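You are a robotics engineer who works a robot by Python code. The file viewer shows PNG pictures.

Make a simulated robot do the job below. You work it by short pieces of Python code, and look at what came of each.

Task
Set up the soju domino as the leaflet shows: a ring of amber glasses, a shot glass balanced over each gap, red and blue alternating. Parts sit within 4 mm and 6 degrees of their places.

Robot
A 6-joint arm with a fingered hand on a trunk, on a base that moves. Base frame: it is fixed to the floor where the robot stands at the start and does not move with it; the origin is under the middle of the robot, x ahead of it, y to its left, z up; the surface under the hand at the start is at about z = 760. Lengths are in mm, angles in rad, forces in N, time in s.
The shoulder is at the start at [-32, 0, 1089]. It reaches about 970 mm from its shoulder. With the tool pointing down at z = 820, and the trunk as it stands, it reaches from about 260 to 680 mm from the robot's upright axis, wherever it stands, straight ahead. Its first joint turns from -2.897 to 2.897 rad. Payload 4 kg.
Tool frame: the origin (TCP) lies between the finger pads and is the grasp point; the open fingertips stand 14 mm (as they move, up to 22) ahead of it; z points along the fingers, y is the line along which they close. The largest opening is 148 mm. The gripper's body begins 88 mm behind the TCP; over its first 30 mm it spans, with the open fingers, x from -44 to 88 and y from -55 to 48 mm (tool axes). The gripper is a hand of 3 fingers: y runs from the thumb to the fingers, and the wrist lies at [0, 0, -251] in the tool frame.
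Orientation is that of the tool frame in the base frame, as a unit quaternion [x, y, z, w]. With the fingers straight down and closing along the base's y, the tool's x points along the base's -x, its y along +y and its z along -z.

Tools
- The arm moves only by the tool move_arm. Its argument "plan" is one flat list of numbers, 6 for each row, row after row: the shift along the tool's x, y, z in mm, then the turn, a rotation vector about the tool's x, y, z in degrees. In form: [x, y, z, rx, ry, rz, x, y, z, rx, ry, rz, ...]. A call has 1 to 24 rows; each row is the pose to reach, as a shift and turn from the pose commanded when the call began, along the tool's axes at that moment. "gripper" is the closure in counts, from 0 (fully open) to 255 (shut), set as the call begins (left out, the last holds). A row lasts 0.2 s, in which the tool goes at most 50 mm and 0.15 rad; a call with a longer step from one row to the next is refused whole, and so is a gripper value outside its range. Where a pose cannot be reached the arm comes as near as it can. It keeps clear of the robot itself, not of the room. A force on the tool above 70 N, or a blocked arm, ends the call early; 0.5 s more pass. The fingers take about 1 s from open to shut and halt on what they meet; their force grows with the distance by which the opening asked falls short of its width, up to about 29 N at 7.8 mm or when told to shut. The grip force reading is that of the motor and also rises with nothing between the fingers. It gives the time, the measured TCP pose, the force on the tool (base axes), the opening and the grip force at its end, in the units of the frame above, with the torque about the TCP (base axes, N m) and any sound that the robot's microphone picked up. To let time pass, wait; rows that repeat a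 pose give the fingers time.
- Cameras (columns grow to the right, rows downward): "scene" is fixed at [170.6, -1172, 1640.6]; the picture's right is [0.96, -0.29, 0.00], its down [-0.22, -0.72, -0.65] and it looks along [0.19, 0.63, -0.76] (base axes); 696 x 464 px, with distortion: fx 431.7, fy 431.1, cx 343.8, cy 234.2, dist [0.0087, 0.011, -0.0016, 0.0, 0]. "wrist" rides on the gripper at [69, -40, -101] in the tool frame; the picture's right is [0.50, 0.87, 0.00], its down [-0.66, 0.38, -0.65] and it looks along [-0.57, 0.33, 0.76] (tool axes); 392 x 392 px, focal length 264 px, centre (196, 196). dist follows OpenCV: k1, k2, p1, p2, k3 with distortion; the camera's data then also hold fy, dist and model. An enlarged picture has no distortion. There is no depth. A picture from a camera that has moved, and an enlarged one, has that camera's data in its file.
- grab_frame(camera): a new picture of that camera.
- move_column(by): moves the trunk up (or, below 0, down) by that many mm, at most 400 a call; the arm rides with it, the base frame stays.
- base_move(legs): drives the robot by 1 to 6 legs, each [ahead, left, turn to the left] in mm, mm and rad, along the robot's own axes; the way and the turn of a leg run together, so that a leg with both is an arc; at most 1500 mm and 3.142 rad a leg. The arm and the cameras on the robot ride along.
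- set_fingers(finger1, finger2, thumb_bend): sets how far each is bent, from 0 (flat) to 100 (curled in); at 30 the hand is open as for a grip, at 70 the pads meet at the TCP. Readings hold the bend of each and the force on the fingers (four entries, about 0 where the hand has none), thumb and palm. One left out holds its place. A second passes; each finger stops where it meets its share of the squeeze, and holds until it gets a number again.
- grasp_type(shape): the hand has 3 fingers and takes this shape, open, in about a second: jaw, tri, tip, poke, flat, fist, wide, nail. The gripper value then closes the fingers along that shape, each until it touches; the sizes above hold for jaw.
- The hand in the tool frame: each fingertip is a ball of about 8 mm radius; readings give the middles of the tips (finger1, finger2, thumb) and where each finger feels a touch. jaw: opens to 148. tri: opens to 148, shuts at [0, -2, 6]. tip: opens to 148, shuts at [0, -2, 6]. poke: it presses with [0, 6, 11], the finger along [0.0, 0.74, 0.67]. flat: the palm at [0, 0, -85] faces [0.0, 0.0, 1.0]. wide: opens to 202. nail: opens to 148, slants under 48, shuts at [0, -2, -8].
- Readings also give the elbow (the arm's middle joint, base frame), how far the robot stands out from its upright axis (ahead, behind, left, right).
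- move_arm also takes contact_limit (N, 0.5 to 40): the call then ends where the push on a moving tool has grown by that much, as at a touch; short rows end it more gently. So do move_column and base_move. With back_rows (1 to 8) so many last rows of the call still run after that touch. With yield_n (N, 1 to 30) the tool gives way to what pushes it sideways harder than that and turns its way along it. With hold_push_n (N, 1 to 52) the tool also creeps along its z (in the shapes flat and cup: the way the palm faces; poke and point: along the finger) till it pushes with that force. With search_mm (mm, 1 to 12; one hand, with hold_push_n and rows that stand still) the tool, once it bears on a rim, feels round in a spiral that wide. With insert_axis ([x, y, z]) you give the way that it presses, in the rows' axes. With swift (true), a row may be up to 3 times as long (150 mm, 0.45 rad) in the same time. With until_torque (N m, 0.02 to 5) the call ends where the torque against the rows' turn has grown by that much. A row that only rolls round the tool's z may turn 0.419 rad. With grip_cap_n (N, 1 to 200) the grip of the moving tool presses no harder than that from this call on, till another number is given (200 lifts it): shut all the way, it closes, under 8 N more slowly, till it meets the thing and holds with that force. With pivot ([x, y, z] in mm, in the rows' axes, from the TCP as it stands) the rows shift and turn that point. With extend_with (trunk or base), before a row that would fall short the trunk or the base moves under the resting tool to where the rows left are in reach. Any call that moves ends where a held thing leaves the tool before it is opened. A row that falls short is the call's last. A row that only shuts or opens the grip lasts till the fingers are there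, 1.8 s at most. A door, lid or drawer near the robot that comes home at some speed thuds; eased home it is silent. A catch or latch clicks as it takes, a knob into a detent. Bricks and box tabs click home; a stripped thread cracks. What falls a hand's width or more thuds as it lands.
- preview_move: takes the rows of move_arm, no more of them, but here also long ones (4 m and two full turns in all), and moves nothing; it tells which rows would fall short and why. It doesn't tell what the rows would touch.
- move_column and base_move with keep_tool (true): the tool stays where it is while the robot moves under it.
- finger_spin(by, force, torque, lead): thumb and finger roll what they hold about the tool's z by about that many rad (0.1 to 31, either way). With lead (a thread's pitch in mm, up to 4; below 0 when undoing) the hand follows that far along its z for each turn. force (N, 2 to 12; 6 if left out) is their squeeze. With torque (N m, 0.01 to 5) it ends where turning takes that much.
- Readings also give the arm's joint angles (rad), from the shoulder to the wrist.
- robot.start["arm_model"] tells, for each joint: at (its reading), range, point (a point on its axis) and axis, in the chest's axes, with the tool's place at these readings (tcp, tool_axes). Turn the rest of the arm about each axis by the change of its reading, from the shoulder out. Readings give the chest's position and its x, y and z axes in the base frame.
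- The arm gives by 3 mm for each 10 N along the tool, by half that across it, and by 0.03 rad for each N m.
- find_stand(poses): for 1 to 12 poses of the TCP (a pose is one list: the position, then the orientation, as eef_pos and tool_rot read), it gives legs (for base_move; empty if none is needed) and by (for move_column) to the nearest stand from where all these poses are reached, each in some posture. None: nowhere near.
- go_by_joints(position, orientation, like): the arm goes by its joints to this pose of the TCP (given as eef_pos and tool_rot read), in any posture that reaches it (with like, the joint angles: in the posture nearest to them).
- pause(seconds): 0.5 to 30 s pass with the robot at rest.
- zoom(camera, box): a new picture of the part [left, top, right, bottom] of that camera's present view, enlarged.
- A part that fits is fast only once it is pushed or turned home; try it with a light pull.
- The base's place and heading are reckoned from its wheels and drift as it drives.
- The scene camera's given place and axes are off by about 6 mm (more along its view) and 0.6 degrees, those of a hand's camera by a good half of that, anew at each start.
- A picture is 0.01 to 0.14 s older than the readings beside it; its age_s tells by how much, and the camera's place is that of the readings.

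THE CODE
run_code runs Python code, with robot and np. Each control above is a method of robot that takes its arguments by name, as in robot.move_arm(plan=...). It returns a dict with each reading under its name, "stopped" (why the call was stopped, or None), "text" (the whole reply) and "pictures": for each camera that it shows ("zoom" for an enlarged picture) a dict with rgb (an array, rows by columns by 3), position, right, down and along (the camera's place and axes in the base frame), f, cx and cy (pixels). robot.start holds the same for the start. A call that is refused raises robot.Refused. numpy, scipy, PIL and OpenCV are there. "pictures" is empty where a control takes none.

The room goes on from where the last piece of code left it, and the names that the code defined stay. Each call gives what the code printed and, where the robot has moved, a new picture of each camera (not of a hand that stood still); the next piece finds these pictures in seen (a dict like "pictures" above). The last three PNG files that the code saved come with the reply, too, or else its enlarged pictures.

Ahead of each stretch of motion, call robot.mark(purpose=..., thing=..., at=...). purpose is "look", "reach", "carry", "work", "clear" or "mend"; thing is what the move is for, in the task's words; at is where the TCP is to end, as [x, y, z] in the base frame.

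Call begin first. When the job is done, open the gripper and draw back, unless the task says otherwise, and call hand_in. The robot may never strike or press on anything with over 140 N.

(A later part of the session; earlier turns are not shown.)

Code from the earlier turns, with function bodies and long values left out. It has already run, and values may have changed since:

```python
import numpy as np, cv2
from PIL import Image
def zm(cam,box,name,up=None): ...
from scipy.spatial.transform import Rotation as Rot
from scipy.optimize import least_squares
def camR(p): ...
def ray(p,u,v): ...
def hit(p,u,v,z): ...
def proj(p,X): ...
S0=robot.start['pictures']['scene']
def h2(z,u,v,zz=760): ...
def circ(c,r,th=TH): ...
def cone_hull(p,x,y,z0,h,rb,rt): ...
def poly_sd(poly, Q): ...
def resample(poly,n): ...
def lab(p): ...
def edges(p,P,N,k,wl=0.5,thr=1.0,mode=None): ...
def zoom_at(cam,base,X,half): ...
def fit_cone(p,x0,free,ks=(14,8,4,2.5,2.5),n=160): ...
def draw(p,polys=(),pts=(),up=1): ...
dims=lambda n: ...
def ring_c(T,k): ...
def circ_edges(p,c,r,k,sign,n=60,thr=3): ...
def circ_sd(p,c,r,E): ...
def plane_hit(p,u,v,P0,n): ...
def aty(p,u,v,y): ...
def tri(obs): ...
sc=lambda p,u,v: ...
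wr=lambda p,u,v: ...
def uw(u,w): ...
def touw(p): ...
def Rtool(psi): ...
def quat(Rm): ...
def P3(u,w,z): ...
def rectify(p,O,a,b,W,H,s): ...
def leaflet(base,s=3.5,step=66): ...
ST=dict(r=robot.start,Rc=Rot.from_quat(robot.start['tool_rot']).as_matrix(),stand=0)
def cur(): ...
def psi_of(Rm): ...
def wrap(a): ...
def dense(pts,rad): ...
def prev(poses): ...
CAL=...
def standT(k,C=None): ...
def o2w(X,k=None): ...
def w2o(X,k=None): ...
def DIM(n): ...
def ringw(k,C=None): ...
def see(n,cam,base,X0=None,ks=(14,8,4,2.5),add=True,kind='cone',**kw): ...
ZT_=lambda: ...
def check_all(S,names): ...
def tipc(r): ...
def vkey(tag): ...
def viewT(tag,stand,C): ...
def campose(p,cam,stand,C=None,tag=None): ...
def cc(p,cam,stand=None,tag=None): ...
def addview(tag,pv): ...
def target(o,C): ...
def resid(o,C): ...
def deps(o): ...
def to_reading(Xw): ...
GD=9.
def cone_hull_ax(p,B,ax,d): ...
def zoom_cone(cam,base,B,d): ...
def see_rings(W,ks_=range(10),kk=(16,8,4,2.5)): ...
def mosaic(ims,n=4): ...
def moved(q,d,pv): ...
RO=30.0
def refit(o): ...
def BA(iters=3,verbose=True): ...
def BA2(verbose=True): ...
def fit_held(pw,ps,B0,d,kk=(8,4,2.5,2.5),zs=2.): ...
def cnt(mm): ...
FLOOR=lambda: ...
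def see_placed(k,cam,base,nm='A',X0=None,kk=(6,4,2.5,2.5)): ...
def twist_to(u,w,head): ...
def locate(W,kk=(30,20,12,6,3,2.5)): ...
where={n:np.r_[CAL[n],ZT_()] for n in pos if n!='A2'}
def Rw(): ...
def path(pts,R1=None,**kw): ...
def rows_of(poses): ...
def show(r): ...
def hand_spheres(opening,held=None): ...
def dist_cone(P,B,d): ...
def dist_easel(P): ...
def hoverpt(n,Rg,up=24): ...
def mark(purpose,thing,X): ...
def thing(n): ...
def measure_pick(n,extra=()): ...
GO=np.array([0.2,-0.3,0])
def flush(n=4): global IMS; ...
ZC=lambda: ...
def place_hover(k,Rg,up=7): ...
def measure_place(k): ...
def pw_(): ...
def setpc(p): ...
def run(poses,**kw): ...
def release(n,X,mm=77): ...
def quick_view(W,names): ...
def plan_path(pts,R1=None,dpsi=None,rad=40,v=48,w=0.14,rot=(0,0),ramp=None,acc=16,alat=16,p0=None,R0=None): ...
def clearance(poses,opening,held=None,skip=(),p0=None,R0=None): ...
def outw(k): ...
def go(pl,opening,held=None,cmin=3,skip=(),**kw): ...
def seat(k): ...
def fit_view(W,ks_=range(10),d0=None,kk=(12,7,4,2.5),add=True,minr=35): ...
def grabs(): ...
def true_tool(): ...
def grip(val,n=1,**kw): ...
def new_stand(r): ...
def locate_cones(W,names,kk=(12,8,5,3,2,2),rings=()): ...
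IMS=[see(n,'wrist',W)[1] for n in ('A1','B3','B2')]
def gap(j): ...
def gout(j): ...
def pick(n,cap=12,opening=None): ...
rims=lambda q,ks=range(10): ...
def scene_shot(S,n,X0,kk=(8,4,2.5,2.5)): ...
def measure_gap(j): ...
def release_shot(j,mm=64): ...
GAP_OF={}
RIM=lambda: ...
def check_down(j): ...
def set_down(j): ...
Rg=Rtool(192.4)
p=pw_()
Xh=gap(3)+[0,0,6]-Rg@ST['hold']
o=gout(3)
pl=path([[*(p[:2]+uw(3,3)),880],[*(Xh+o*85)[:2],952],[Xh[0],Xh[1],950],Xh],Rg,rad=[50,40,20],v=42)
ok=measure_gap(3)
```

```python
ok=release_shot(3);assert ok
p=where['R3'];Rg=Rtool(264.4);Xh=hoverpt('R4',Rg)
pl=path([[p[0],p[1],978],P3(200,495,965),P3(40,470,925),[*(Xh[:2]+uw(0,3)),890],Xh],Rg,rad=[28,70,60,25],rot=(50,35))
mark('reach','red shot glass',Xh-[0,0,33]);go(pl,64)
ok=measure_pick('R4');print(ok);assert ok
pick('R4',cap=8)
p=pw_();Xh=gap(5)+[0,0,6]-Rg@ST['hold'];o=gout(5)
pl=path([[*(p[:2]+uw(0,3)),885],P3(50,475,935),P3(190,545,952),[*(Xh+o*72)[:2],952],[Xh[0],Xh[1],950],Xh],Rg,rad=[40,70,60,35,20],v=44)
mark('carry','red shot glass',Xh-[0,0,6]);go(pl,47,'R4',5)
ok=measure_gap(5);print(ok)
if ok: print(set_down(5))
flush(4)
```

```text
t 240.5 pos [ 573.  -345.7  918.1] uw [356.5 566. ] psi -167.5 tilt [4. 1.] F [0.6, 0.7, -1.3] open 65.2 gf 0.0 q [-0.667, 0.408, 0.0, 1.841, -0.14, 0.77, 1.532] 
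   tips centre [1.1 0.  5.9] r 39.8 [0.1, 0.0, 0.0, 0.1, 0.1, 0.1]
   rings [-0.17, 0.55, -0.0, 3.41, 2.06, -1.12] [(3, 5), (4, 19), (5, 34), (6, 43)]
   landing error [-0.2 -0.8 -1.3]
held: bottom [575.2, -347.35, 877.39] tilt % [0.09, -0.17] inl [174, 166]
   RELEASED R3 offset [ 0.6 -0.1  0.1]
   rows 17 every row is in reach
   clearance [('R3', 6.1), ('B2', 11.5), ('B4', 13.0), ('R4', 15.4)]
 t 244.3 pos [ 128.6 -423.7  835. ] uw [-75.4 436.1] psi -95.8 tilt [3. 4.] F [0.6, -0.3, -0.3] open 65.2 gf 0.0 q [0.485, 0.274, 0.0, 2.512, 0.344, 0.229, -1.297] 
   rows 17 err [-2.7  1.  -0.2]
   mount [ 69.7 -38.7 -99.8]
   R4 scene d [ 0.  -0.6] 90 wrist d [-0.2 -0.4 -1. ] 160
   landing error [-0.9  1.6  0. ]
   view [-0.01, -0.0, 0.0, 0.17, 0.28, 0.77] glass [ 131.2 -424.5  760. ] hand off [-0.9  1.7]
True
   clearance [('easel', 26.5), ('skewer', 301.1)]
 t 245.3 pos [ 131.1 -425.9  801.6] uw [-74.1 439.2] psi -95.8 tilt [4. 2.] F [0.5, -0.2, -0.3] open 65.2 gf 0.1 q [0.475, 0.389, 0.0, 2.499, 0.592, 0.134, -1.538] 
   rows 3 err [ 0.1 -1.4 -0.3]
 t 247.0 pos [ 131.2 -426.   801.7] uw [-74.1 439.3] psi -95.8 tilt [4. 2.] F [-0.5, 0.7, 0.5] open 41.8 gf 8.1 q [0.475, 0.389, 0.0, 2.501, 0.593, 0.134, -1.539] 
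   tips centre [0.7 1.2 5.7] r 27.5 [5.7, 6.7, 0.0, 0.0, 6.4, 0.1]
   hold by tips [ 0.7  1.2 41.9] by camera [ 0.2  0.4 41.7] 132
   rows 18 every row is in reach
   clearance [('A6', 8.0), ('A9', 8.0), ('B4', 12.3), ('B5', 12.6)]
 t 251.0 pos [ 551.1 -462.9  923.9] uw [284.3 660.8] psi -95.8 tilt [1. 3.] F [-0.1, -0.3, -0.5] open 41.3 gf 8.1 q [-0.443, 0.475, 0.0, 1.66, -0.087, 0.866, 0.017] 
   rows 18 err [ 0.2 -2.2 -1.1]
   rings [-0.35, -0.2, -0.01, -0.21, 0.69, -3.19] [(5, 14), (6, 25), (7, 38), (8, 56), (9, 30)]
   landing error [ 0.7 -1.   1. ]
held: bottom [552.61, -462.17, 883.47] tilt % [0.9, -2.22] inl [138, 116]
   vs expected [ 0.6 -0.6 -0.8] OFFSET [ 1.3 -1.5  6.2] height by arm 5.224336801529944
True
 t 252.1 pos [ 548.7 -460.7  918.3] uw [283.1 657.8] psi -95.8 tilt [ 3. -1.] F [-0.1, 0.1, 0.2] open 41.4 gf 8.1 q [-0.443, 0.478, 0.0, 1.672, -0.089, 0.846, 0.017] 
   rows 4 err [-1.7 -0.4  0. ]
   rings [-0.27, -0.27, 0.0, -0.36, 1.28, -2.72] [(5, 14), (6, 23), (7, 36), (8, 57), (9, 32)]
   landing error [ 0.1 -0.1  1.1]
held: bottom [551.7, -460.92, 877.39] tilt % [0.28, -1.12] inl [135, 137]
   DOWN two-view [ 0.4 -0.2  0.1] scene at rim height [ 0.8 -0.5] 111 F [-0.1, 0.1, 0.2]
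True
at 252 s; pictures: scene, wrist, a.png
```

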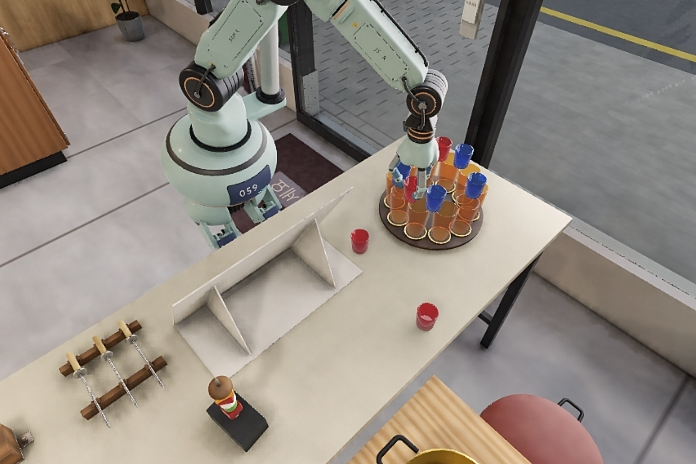

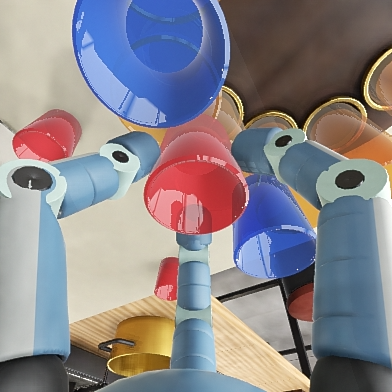

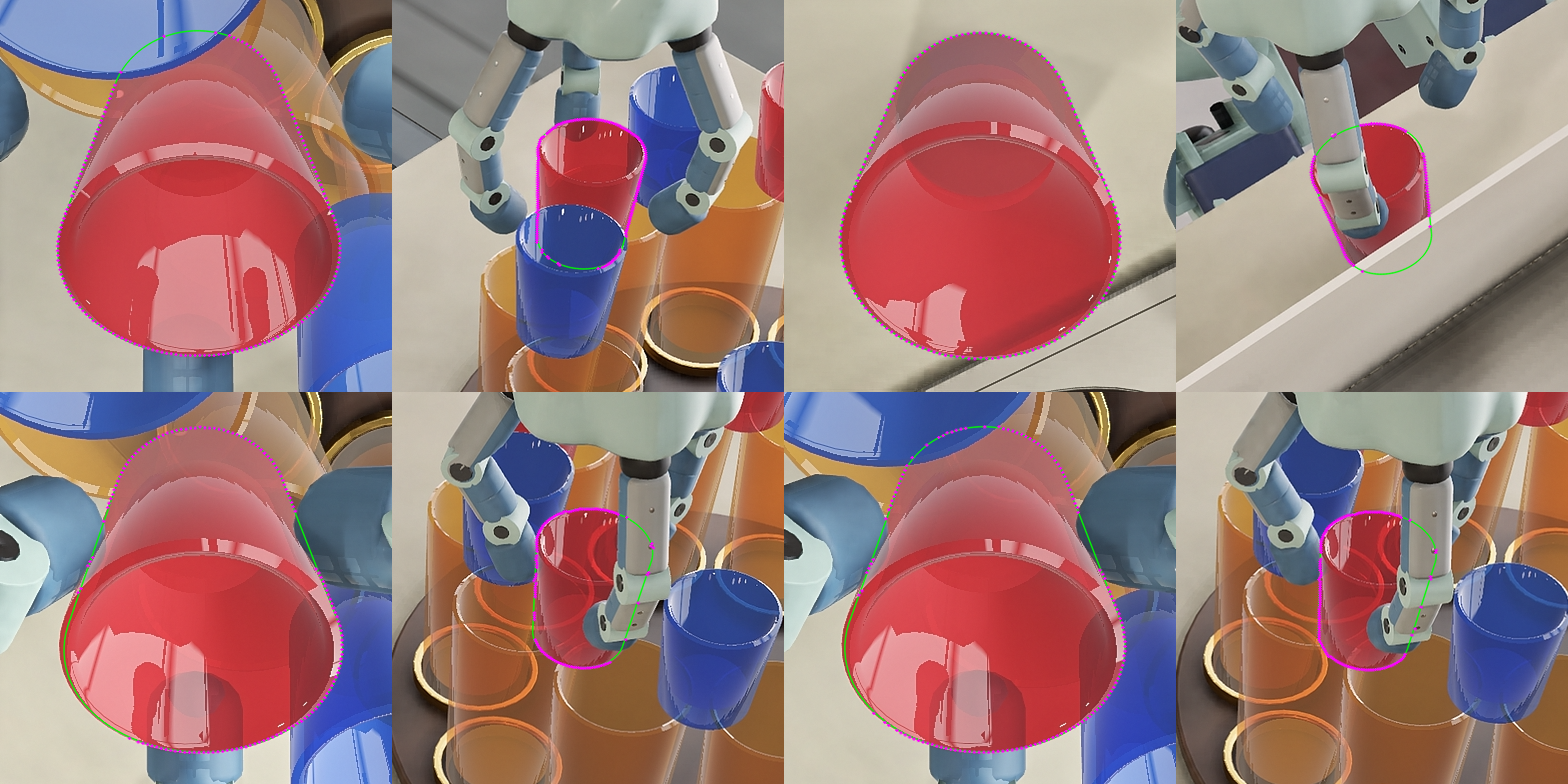

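```python
def Rlean(psi,deg,dir_deg=0):
    # wrist leans by deg toward the table direction dir_deg (0=+u, 90=+w)
    dv=np.r_[uw(np.cos(np.radians(dir_deg)),np.sin(np.radians(dir_deg))),0]
    return Rot.from_rotvec(np.cross([0,0,1],dv)*np.radians(deg)).as_matrix()@Rtool(psi)
def grasp_pt(n,Rg,B=None):
    B=where[n] if B is None else B
    return np.r_[B[:2],B[2]+DIM(n)[0]-GD-6]-Rg@(GO+[0,0,6])
where['R4']=gap(5)
for psi in (235,245,255):
    for deg in (0,6,8):
        Rg=Rlean(psi,deg,-15);X=grasp_pt('R2',Rg);print(psi,deg,end='')
        clearance([(X,Rg)],64,skip=['R2'],p0=X+[0,0,40],R0=Rg)
```

```text
235 0   clearance [('easel', -0.7), ('A6', 39.3), ('B4', 47.9), ('A9', 50.9)]
235 6   clearance [('easel', 10.7), ('A6', 28.6), ('B4', 37.9), ('A9', 46.6)]
235 8   clearance [('easel', 14.6), ('A6', 25.3), ('B4', 34.9), ('A9', 45.4)]
245 0   clearance [('easel', -0.7), ('A6', 44.4), ('A9', 50.4), ('R4', 51.2)]
245 6   clearance [('easel', 10.7), ('A6', 39.1), ('A9', 46.6), ('R4', 46.9)]
245 8   clearance [('easel', 14.6), ('A6', 37.5), ('A9', 45.5), ('B4', 45.6)]
255 0   clearance [('easel', -0.6), ('A6', 39.3), ('R4', 50.2), ('A9', 53.1)]
255 6   clearance [('easel', 10.8), ('A6', 34.2), ('R4', 46.3), ('A9', 49.8)]
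255 8   clearance [('easel', 14.7), ('A6', 32.6), ('R4', 45.2), ('A9', 48.8)]
at 252 s; pictures: none, as the robot has not moved
```

```python
ok=release_shot(5);assert ok
p=where['R4'];Rg=Rlean(245,8,-15);X=grasp_pt('R2',Rg);Xh=X+[0,0,34]
pl=path([[p[0],p[1],978],P3(195,630,965),Xh+np.r_[uw(8,0),30],Xh],Rg,rad=[26,45,25],rot=(55,45),v=40)
mark('reach','red shot glass',X);go(pl,64)
ok=measure_pick('R2');print(ok)
W,S=grabs()
zz=zoom_at('scene',cc(S,'scene'),pw_()+[0,0,120],80);Image.fromarray(zz['rgb']).resize((1392,920),Image.LANCZOS).save('b.png');flush()
```

```text
t 253.3 pos [ 549.4 -461.9  917.3] uw [283.2 659.1] psi -95.8 tilt [4. 2.] F [0.4, -0.5, -0.4] open 63.8 gf 0.0 q [-0.443, 0.48, 0.0, 1.672, -0.089, 0.845, 0.017] 
   tips centre [-0.4 -0.4  5.8] r 39.8 [0.1, 0.1, 0.0, 0.0, 0.0, 0.0]
   rings [-0.02, -0.0, -0.11, 1.37, 1.75, 0.66] [(5, 12), (6, 20), (7, 35), (8, 49)]
   landing error [ 0.9 -0.7 -1.7]
held: bottom [552.14, -461.35, 877.29] tilt % [0.21, 0.05] inl [187, 124]
   RELEASED R4 offset [ 0.8 -0.6  0. ]
   rows 11 every row is in reach
   clearance [('R4', 7.2), ('B5', 10.9), ('B4', 11.3), ('R2', 13.0)]
 t 256.0 pos [ 405.8 -492.5  835.5] uw [141.3 622. ] psi -114.8 tilt [-98. -93.] F [0.5, -0.2, -0.5] open 63.8 gf 0.2 q [-0.255, 0.475, 0.0, 2.007, -0.358, 0.527, 0.417] 
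   rows 11 err [-2.1  0.2 -0.6]
   mount [  70.2  -39.6 -102.1]
   R2 scene d [ 0.  -0.1] 132 wrist d [ 0.3 -0.3  0.5] 160
   landing error [-0.7  1.4  0.4]
   view [0.02, 0.0, -0.01, -0.25, 0.24, -0.35] glass [ 407.4 -492.9  760.4] hand off [-0.1  1.9]
True
at 256 s; pictures: scene, wrist, b.png, a.png
```

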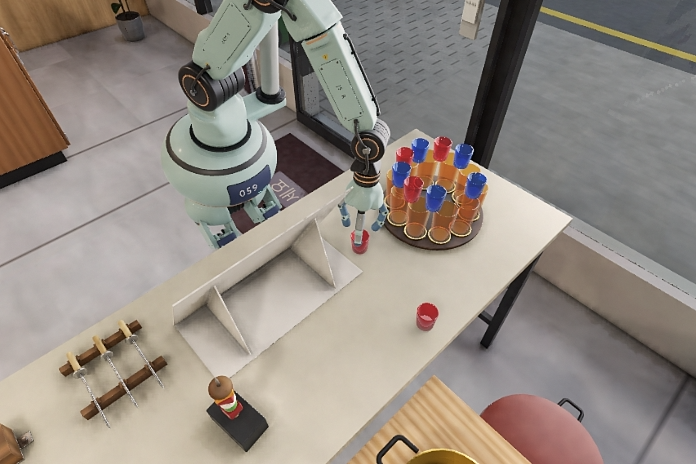

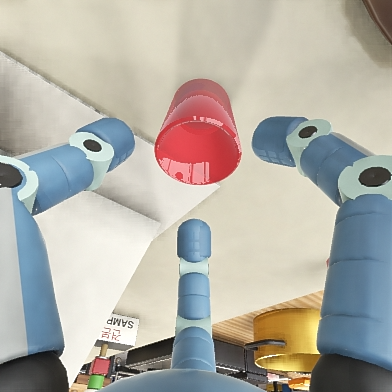

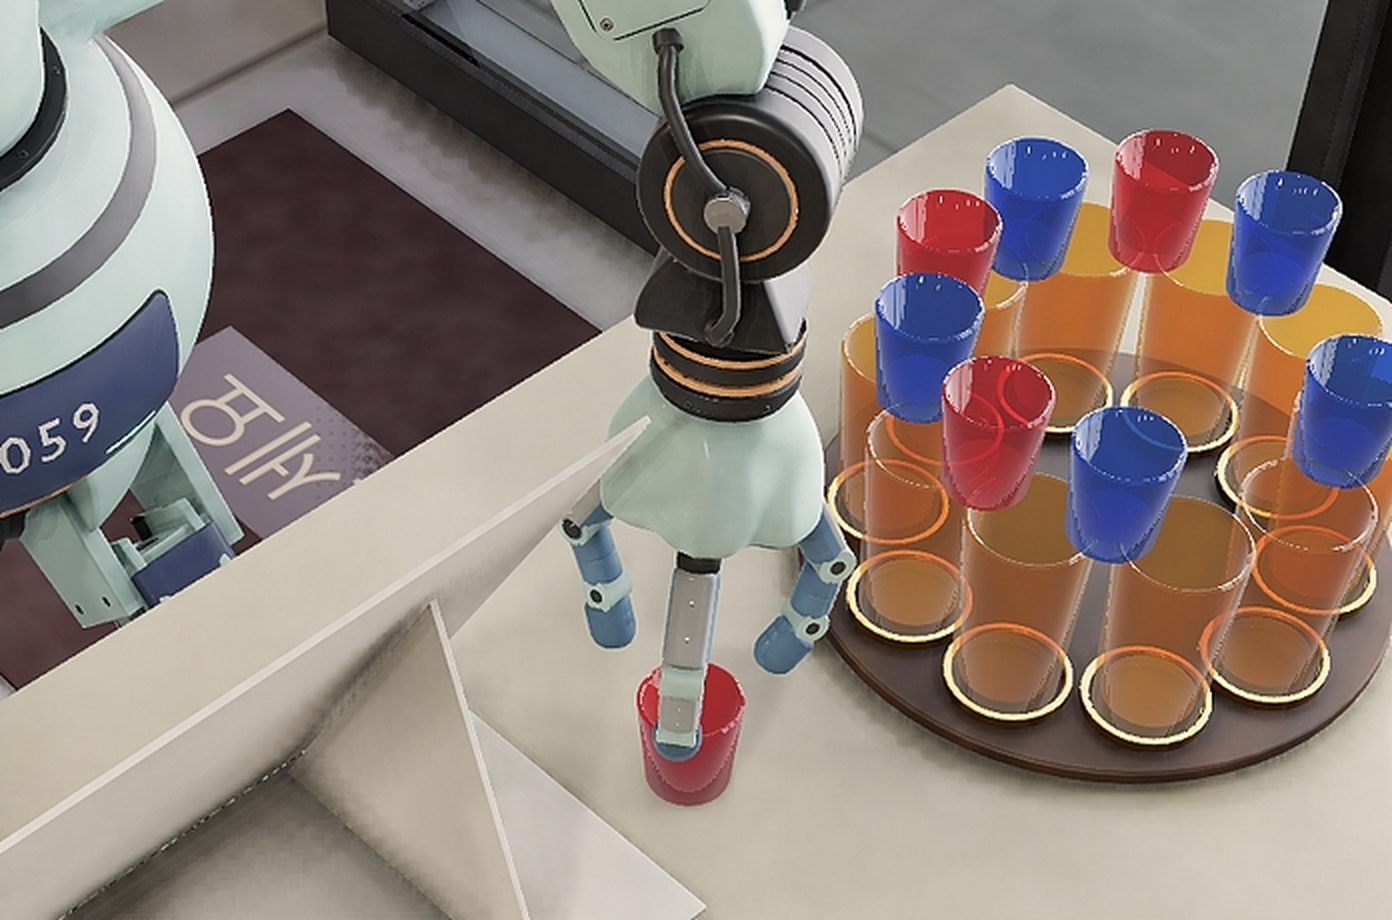

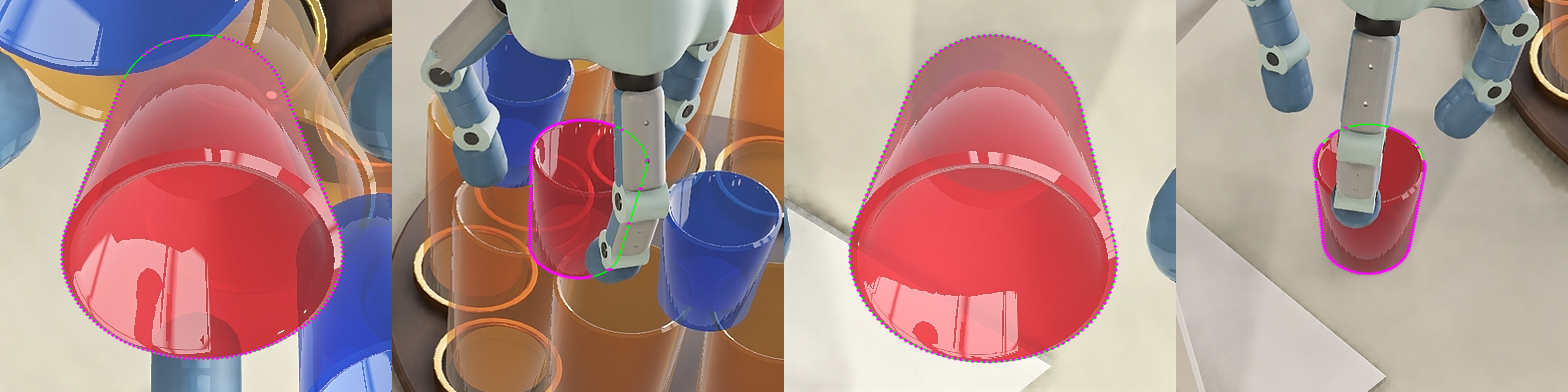

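```python
n='R2';Rg=Rw();d=DIM(n);X=grasp_pt(n,Rg,ST['pick']);Xc=X+0.25*ST['land']*[1,1,0]
pl=path([Xc+[0,0,14],Xc],Rg,rad=12,v=20);clearance(pl,64,skip=[n])
r=run(pl,contact_limit=5);assert not r['stopped'];setpc(X)
r=grip(255,n=2,grip_cap_n=8);ST['held']=n;ST['zpick']=r['eef_pos'][2]
W,S=grabs();addview(r['t'],np.array(W['position'])+[0,0,50]);B0=ST['pick']
x,Eh,ims=fit_held(zoom_cone('wrist',W,B0,d),zoom_cone('scene',S,B0,d),B0,d,kk=(12,8,4,2.5,2.5),zs=1);IMS.extend(ims);print(x[:3]-B0)
q=cc(zoom_cone('wrist',W,B0,d),'wrist');xw,E,res=fit_cone(q,[*B0,*d],[0,1],ks=(14,8,4,2.5));xw,E,res=fit_cone(q,xw,[0,1,2],ks=(3,2.5));print('wrist only',xw[:3]-B0,(abs(res)<1).sum())
xs,g,im=scene_shot(S,n,B0);print('scene only',xs-B0,g)
p,Rm=true_tool();print('hold',Rm.T@(xw[:3]-p),'tips',tipc(r)[0]+Rm.T@[0,0,-(d[0]-15)]);flush()
```

```text
clearance [('easel', 14.7), ('A6', 37.2), ('B4', 46.1), ('A9', 46.3)]
 t 257.7 pos [ 407.9 -493.1  801.5] uw [142.9 623.5] psi -114.7 tilt [-100.  -93.] F [0.0, 0.1, 0.3] open 63.8 gf 0.1 q [-0.253, 0.559, 0.0, 1.99, -0.405, 0.463, 0.469] 
   rows 3 err [ 0.1 -0.8 -0.7]
 t 259.5 pos [ 407.8 -492.9  801.7] uw [142.9 623.3] psi -114.7 tilt [-100.  -93.] F [0.7, -0.1, -0.3] open 40.7 gf 8.2 q [-0.253, 0.559, 0.0, 1.991, -0.405, 0.463, 0.468] 
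   tips centre [-0.4  1.3  5.8] r 28.6 [6.4, 7.1, 0.2, 0.0, 6.9, 0.0]
held: bottom [408.35, -494.55, 760.69] tilt % [1.55, -0.13] inl [150, 172]
[ 1.  -1.7  0.3]
wrist only [ 1.2 -1.6  0.4] 110
scene only [ 1.7 -1.9  0. ] 140
hold [ 4.   0.5 40.7] tips [ 4.5  0.6 41.3]
at 260 s; pictures: scene, wrist, a.png
```

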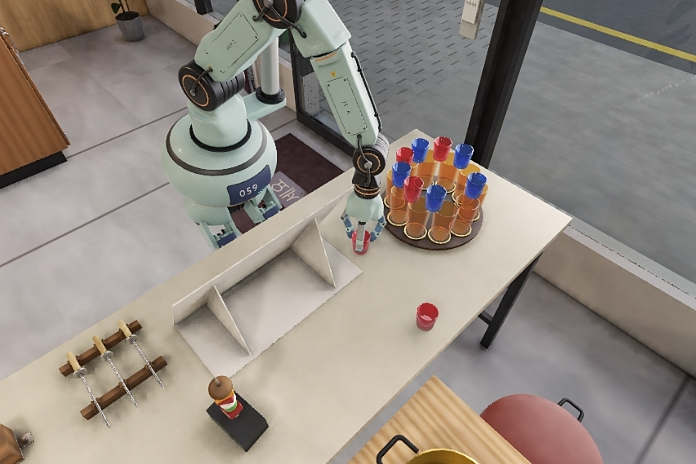

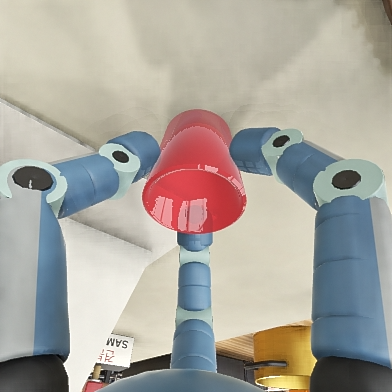

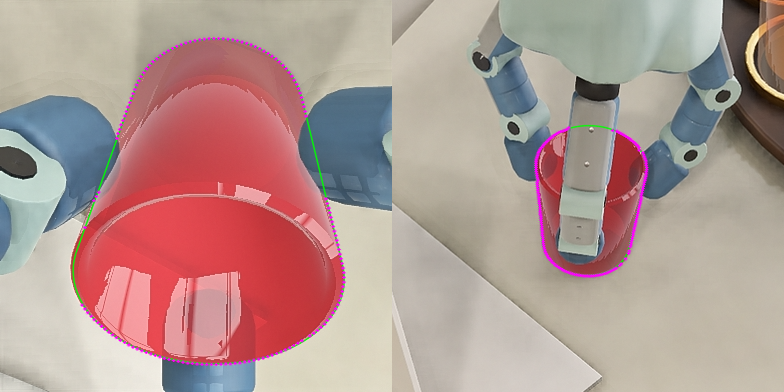

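```python
ST['hold']=Rm.T@(xw[:3]-p);setpc(x[:3]-Rw()@ST['hold'])
AX=Rw().T@np.array([0,0,1.])
_hs=hand_spheres
def hand_spheres(opening,held=None):
    S_=_hs(opening,None)
    if held is None: return S_
    d=DIM(held);ax=ST.get('ax',np.array([0,0,-1.]));e1=np.cross([0,1,0],ax);e1/=np.linalg.norm(e1);e2=np.cross(ax,e1)
    L=[np.r_[ST['hold']+ax*d[0]*t+(d[1]+(d[2]-d[1])*t)*(np.cos(a)*e1+np.sin(a)*e2),0] for t in (0,.33,.66,1) for a in np.linspace(0,2*np.pi,16,endpoint=False)]
    return np.vstack([S_,L])
ST['ax']=AX
p=pw_();Rg=Rot.from_euler('z',216.4-245,degrees=True).as_matrix()@Rlean(245,8,-15);Xh=gap(7)+[0,0,6]-Rg@ST['hold']
pl=path([p+np.r_[uw(4,0),45],P3(185,665,940),P3(235,715,995),[Xh[0],Xh[1],995],Xh],Rg,rad=[25,50,40,16],rot=(110,80),v=40)
mark('carry','red shot glass',Xh-[0,0,6]);go(pl,47,'R2',5)
ok=measure_gap(7);print(ok);flush()
```

```text
rows 15 every row is in reach
   clearance [('A8', 8.1), ('A10', 8.1), ('B3', 9.0), ('B5', 13.1)]
 t 262.9 pos [ 649.9 -519.1  923.7] uw [347.3 755.4] psi -143.3 tilt [-132.  -31.] F [0.3, -0.6, -0.1] open 40.3 gf 8.0 q [-0.511, 0.85, 0.0, 0.949, -0.185, 1.299, 0.922] 
   rows 15 err [-3.7 -2.6 -0.4]
   rings [-0.76, -0.02, 0.39, -0.42, 5.46, 0.79] [(4, 35), (5, 45), (6, 36), (7, 13), (8, 0)]
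   landing error [-2.1 -1.3 -0.4]
held: bottom [649.4, -519.4, 883.03] tilt % [2.66, 0.47] inl [144, 152]
   vs expected [-0.6 -0.3  0.2] OFFSET [-2.6 -1.5  5.7] height by arm 5.024336801530012
True
at 263 s; pictures: scene, wrist, a.png
```

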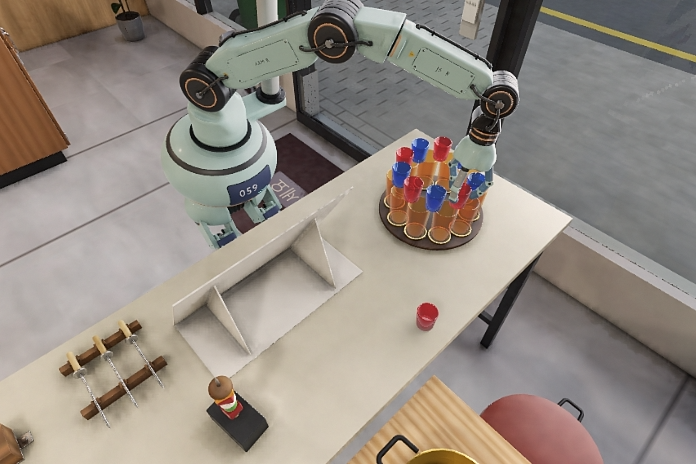

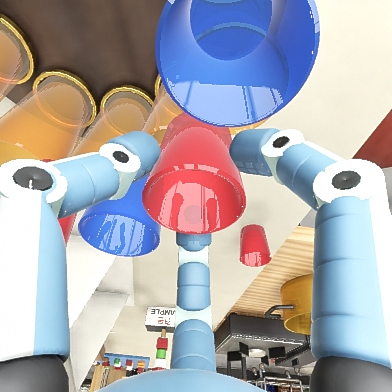

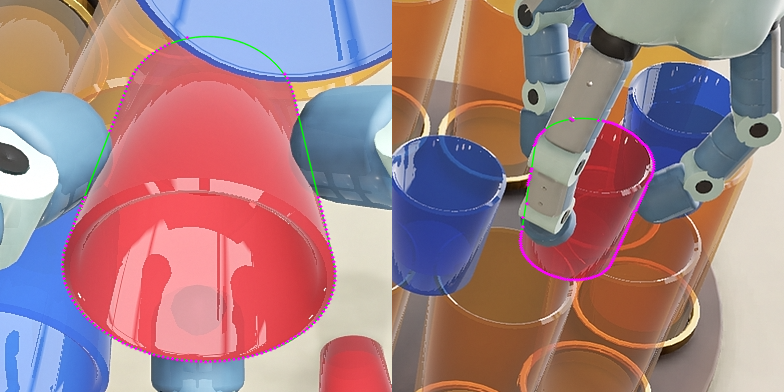

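```python
print(set_down(7));flush()
```

```text
t 264.0 pos [ 654.3 -516.9  919. ] uw [352.2 755.4] psi -143.2 tilt [-130.  -33.] F [1.0, -0.3, 0.5] open 40.3 gf 7.6 q [-0.517, 0.864, 0.0, 0.942, -0.185, 1.293, 0.927] 
   rows 4 err [ 0.7 -0.4  2.5]
   rings [-0.01, 0.01, 0.14, -0.13, 1.41, -1.15] [(4, 32), (5, 37), (6, 36), (7, 12), (8, 0)]
   landing error [ 1.1 -0.1  1.8]
held: bottom [652.86, -517.72, 877.57] tilt % [2.14, 0.41] inl [127, 158]
   DOWN two-view [0.9 0.1 0.3] scene at rim height [1.5 0.3] 112 F [1.0, -0.3, 0.5]
True
at 264 s; pictures: scene, wrist, a.png
```

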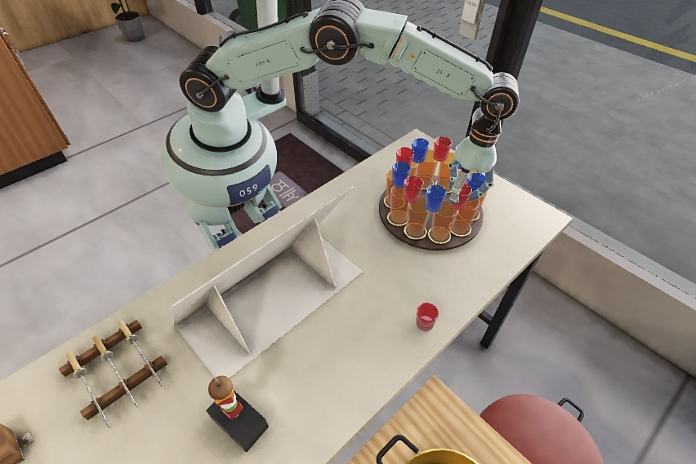

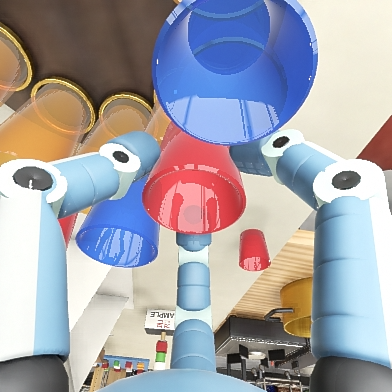

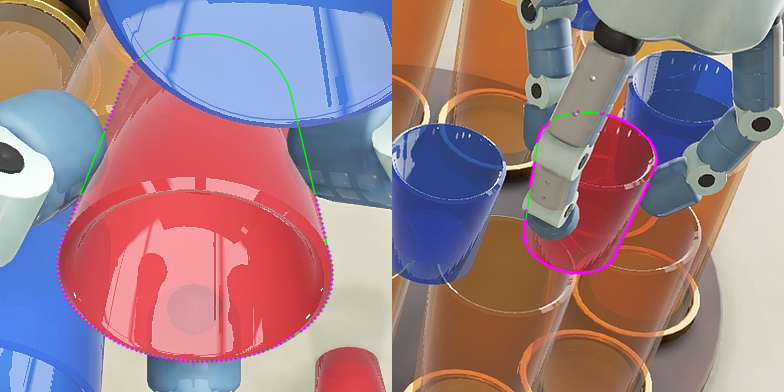

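```python
c=clearance([(pw_(),Rw())],64,skip=['R2']);assert c>4
ok=release_shot(7);assert ok
ST['ax']=np.array([0,0,-1.])
p=pw_();Rg=Rtool(168.4);Xh=hoverpt('R5',Rg)
pl=path([[p[0],p[1],982],P3(230,800,970),[*(Xh[:2]+uw(8,-8)),895],Xh+[0,0,25],Xh],Rg,rad=[26,60,35,18],rot=(55,35))
mark('reach','red shot glass',Xh-[0,0,33]);go(pl,64)
ok=measure_pick('R5');print(ok);flush()
Rg2=Rg;X=grasp_pt('R5',Rg);print(robot.preview_move(plan=rows_of([(X,Rg)]))['text'])
```

```text
clearance [('B3', 7.9), ('B5', 12.5), ('A10', 24.2), ('A8', 33.7)]
 t 265.2 pos [ 654.3 -516.9  918.9] uw [352.2 755.4] psi -143.2 tilt [-130.  -33.] F [0.4, -0.8, -0.5] open 63.5 gf 0.1 q [-0.517, 0.864, 0.0, 0.942, -0.185, 1.293, 0.927] 
   tips centre [ 0.3 -0.1  5.6] r 40.5 [0.0, 0.0, 0.1, 0.0, 0.0, 0.0]
   rings [0.19, -0.0, 0.0, -0.36, 0.09, -1.62] [(4, 28), (5, 35), (6, 39), (7, 11), (8, 0)]
   landing error [ 0.1 -0.1 -0.1]
held: bottom [652.8, -517.74, 877.4] tilt % [0.16, 0.02] inl [156, 131]
   RELEASED R2 offset [0.8 0.1 0.1]
   rows 14 every row is in reach
   clearance [('R2', 5.6), ('B3', 8.0), ('B5', 12.7), ('R5', 15.4)]
 t 268.4 pos [ 482.1 -748.9  835.1] uw [ 94.3 885.2] psi 168.6 tilt [-4. -0.] F [-0.1, 0.2, 0.7] open 63.6 gf 0.1 q [-0.047, 1.133, 0.0, 0.586, -0.01, 1.262, 1.237] 
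   rows 14 err [-0.3 -1.7 -0.1]
   mount [  68.3  -39.9 -100.3]
   R5 scene d [-0.1 -0.3] 147 wrist d [ 0.4 -0.8  0.2] 160
   landing error [-0.7 -0.7 -0.3]
   view [0.02, 0.01, -0.01, -0.28, 0.67, -0.14] glass [ 482.8 -747.2  760.4] hand off [-0.7 -0.7]
True
every row is in reach
fingertips at the last pose, as now bent (base frame): [[481.0, -790.0, 796.0], [430.0, -743.0, 796.0], [496.0, -722.0, 796.0]]
at 268 s; pictures: scene, wrist, a.png
```

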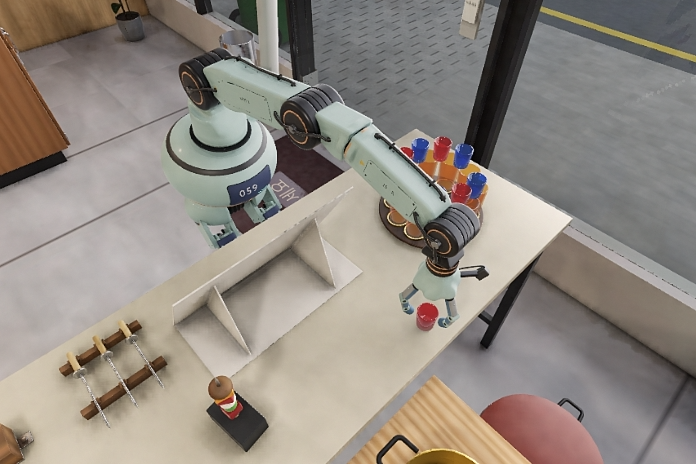

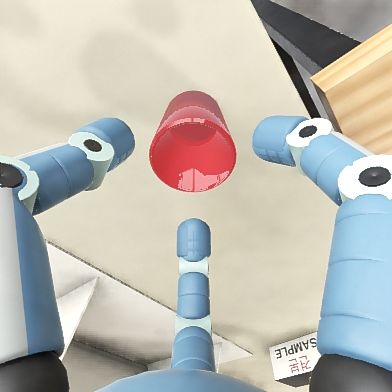

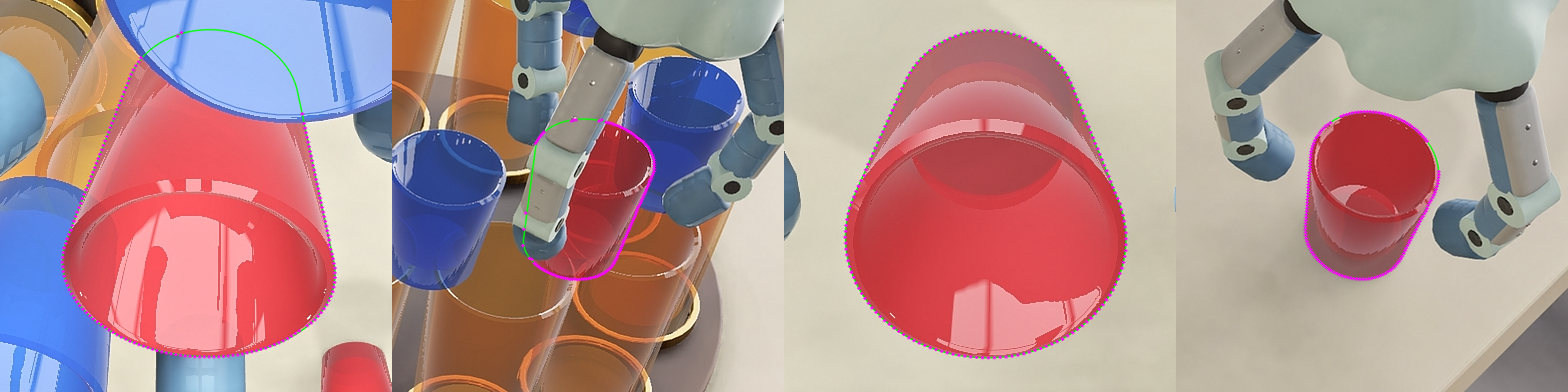

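```python
pick('R5',cap=8)
p=pw_();Rg=Rtool(168.4);Xh=gap(9)+[0,0,6]-Rg@ST['hold']
pl=path([[*(p[:2]+uw(0,-5)),855],P3(170,810,965),P3(260,755,997),[Xh[0],Xh[1],997],Xh],Rg,rad=[30,50,50,16],v=42)
mark('carry','red shot glass',Xh-[0,0,6]);go(pl,47,'R5',5)
ok=measure_gap(9);print(ok)
if ok: print(set_down(9))
flush(4)
```

```text
clearance [('easel', 168.5), ('skewer', 337.5)]
 t 269.4 pos [ 481.3 -747.3  802.1] uw [ 94.3 883.4] psi 168.6 tilt [-4. -0.] F [0.1, 0.2, -0.6] open 63.6 gf 0.0 q [-0.047, 1.183, 0.0, 0.579, -0.012, 1.218, 1.239] 
   rows 3 err [-1.   0.1 -0.1]
 t 271.1 pos [ 481.2 -747.2  802. ] uw [ 94.2 883.3] psi 168.6 tilt [-4. -0.] F [-0.1, 0.4, 0.4] open 40.1 gf 6.2 q [-0.047, 1.182, 0.0, 0.581, -0.012, 1.218, 1.237] 
   tips centre [0.2 0.6 5.8] r 28.2 [5.0, 5.4, 0.1, 0.1, 5.6, 0.0]
   hold by tips [ 0.2  0.6 41.9] by camera [ 1.1  0.3 41.9] 117
   rows 18 every row is in reach
   clearance [('A1', 8.1), ('A5', 8.1), ('B1', 11.4), ('B3', 11.7)]
 t 275.1 pos [ 734.7 -439.9  923. ] uw [458.6 722.7] psi 168.3 tilt [3. 1.] F [0.4, -0.8, -1.1] open 40.1 gf 8.2 q [-0.644, 0.892, 0.0, 0.885, -0.101, 1.237, 1.868] 
   rows 18 err [-2.1 -1.1 -2.2]
   rings [0.04, 0.17, -0.01, 1.75, 1.04, 1.1] [(0, 54), (1, 42), (2, 5), (3, 20), (4, 23), (5, 16), (6, 15), (7, 1), (8, 41), (9, 52)]
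   landing error [-1.1 -0.2 -2.1]
held: bottom [736.81, -439.74, 882.03] tilt % [0.26, -0.65] inl [166, 158]
   vs expected [0.3 0.1 0.8] OFFSET [-0.7  0.   4.7] height by arm 4.024336801530012
True
 t 276.2 pos [ 736.5 -438.6  919.3] uw [460.8 722.4] psi 168.3 tilt [ 4. -1.] F [-0.4, 0.0, 1.0] open 40.1 gf 7.5 q [-0.646, 0.901, 0.0, 0.883, -0.101, 1.23, 1.869] 
   rows 4 err [0.3 0.4 2.4]
   rings [0.07, 0.01, 0.02, 0.08, -0.11, 0.53] [(0, 56), (1, 38), (2, 2), (3, 20), (4, 27), (5, 19), (6, 17), (7, 1), (8, 43), (9, 51)]
   landing error [1.9 0.6 1.4]
held: bottom [738.81, -439.16, 877.33] tilt % [0.13, -0.09] inl [175, 154]
   DOWN two-view [1.3 0.6 0. ] scene at rim height [1.2 0.5] 116 F [-0.4, 0.0, 1.0]
True
at 276 s; pictures: scene, wrist, a.png
```

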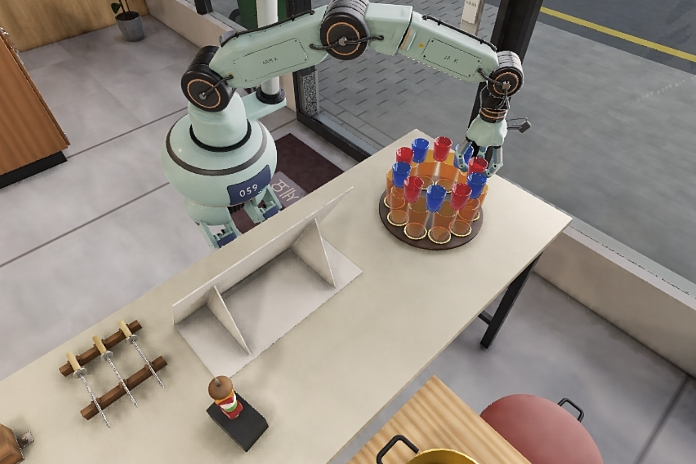

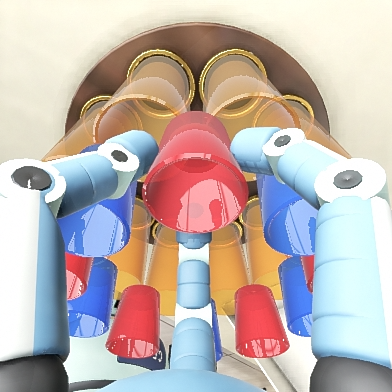

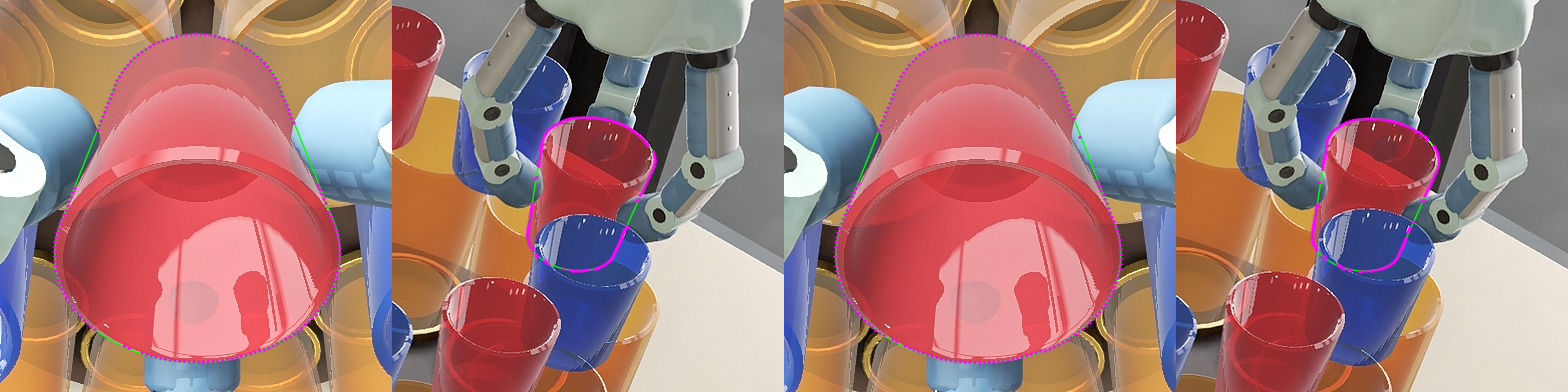

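```python
ok=release_shot(9);assert ok
p=where['R5'];Rg=Rw();E_=np.array(P3(270,450,1050))
mark('clear','red shot glass',E_)
pl=path([[p[0],p[1],985],P3(430,680,1020)],Rg,rad=[26]);go(pl,64)
pl=path([E_],Rg);go(pl,148,gripper=0)
W,S=grabs();IMS=[]
for n,j in sorted(GAP_OF.items(),key=lambda x:x[1]):
    d=DIM(n);X0=gap(j);q=cc(zoom_cone('scene',S,X0,d),'scene');x=np.r_[where[n][:2],0,0]
    for kx in (4,3,2.5):
        hull=lambda v:cone_hull_ax(q,np.r_[v[:2],X0[2]],[v[2]/100,v[3]/100,1],d)
        E=edges(q,*resample(hull(x),200),kx);r_=least_squares(lambda v:np.r_[poly_sd(hull(v),E),v[2:]/2],x,loss='cauchy',f_scale=.6);x=r_.x
    g=abs(r_.fun[:-2])<1;print('gap',j,n,'off',x[:2]-X0[:2],'|%.1f|'%np.linalg.norm(x[:2]-X0[:2]),'tilt deg %.1f'%np.degrees(np.hypot(*x[2:])/100),g.sum())
    IMS.append(draw(q,[hull(x)],[E[g]])[34:426,152:544])
flush(5)
for k in range(10): see_placed(k,'scene',S,X0=np.r_[ringw(k)[:2],ZT_()+12.3],kk=(4,2.5,2.5))
zz=robot.zoom(camera='scene',box=[360,125,510,255])['pictures']['zoom'];Image.fromarray(zz['rgb']).resize((1392,920),Image.LANCZOS).save('b.png')
q=cc(zz,'scene');Es=[circ_edges(q,ringw(k),RO*CAL['sA'][0],3,-1) for k in range(10)]
r_=least_squares(lambda v:np.concatenate([circ_sd(q,ringw(k)+[v[0],v[1],0],RO*CAL['sA'][0],E) for k,E in enumerate(Es)]),[0,0],loss='cauchy',f_scale=.5);print('tray shift',r_.x)
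a=cv2.absdiff(S['rgb'],S0['rgb']);Image.fromarray(np.hstack([S0['rgb'],np.clip(a.astype(int)*3,0,255).astype(np.uint8)])).save('c.png')
```

```text
t 277.3 pos [ 736.4 -438.7  919.2] uw [460.6 722.4] psi 168.3 tilt [3. 1.] F [0.2, -0.3, -0.4] open 63.5 gf 0.0 q [-0.646, 0.901, 0.0, 0.883, -0.101, 1.23, 1.869] 
   tips centre [ 0.1 -0.4  6.2] r 39.5 [0.0, 0.1, 0.0, 0.1, 0.1, 0.0]
   rings [0.11, 0.02, 0.01, 0.16, -0.32, 0.42] [(0, 55), (1, 42), (2, 0), (3, 18), (4, 28), (5, 19), (6, 17), (7, 2), (8, 40), (9, 50)]
   landing error [-0.3  0.2 -0. ]
held: bottom [738.83, -439.17, 877.28] tilt % [0.11, 0.04] inl [192, 178]
   RELEASED R5 offset [ 1.3  0.6 -0. ]
   rows 6 every row is in reach
   clearance [('R5', 6.7), ('B1', 10.9), ('B3', 11.5), ('A1', 29.0)]
 t 279.0 pos [ 685.7 -415.3 1022.7] uw [425.9 678.8] psi 168.3 tilt [ 4. -1.] F [-0.1, 0.2, -0.6] open 63.5 gf 0.1 q [-0.661, 0.616, 0.0, 1.126, -0.101, 1.272, 1.88] 
   rows 6 err [-3.6 -1.2  2.7]
   rows 9 every row is in reach
   clearance [('B3', 77.1), ('B1', 77.5), ('R1', 80.5), ('R3', 81.4)]
 t 281.2 pos [ 442.6 -280.2 1049.9] uw [269.4 449. ] psi 168.1 tilt [ 1. -3.] F [0.0, -0.6, -0.9] open 147.7 gf 0.1 q [-0.717, -0.129, 0.0, 2.171, -0.126, 0.977, 1.977] 
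   rows 9 err [-0.6  0.4 -0.1]
gap 0 B1 off [-0.4  0.2] |0.5| tilt deg 0.3 186
gap 1 R1 off [0.2 0.4] |0.4| tilt deg 1.2 195
gap 2 B2 off [-0.4  0.1] |0.4| tilt deg 2.1 189
gap 3 R3 off [0.5 0.1] |0.5| tilt deg 0.4 167
gap 4 B4 off [ 0.1 -0.1] |0.2| tilt deg 0.3 176
gap 5 R4 off [ 0.9 -0.5] |1.0| tilt deg 0.4 189
gap 6 B5 off [-0.1 -0.8] |0.8| tilt deg 0.1 191
gap 7 R2 off [ 0.9 -0. ] |0.9| tilt deg 0.1 192
gap 8 B3 off [0.4 0. ] |0.4| tilt deg 0.2 184
gap 9 R5 off [1.2 0.5] |1.3| tilt deg 0.4 171
placed 0 scene [-0.82, -0.22] 78
placed 1 scene [-0.77, 0.46] 109
placed 2 scene [0.44, -0.86] 90
placed 3 scene [-0.44, -0.59] 72
placed 4 scene [-0.67, -1.16] 88
placed 5 scene [0.36, -1.57] 77
placed 6 scene [-1.87, -0.58] 83
placed 7 scene [-0.32, -1.69] 93
placed 8 scene [-1.15, -0.79] 104
placed 9 scene [-0.51, -0.9] 81
tray shift [-0.1  0.1]
at 281 s; pictures: scene, wrist, a.png, b.png, c.png
```

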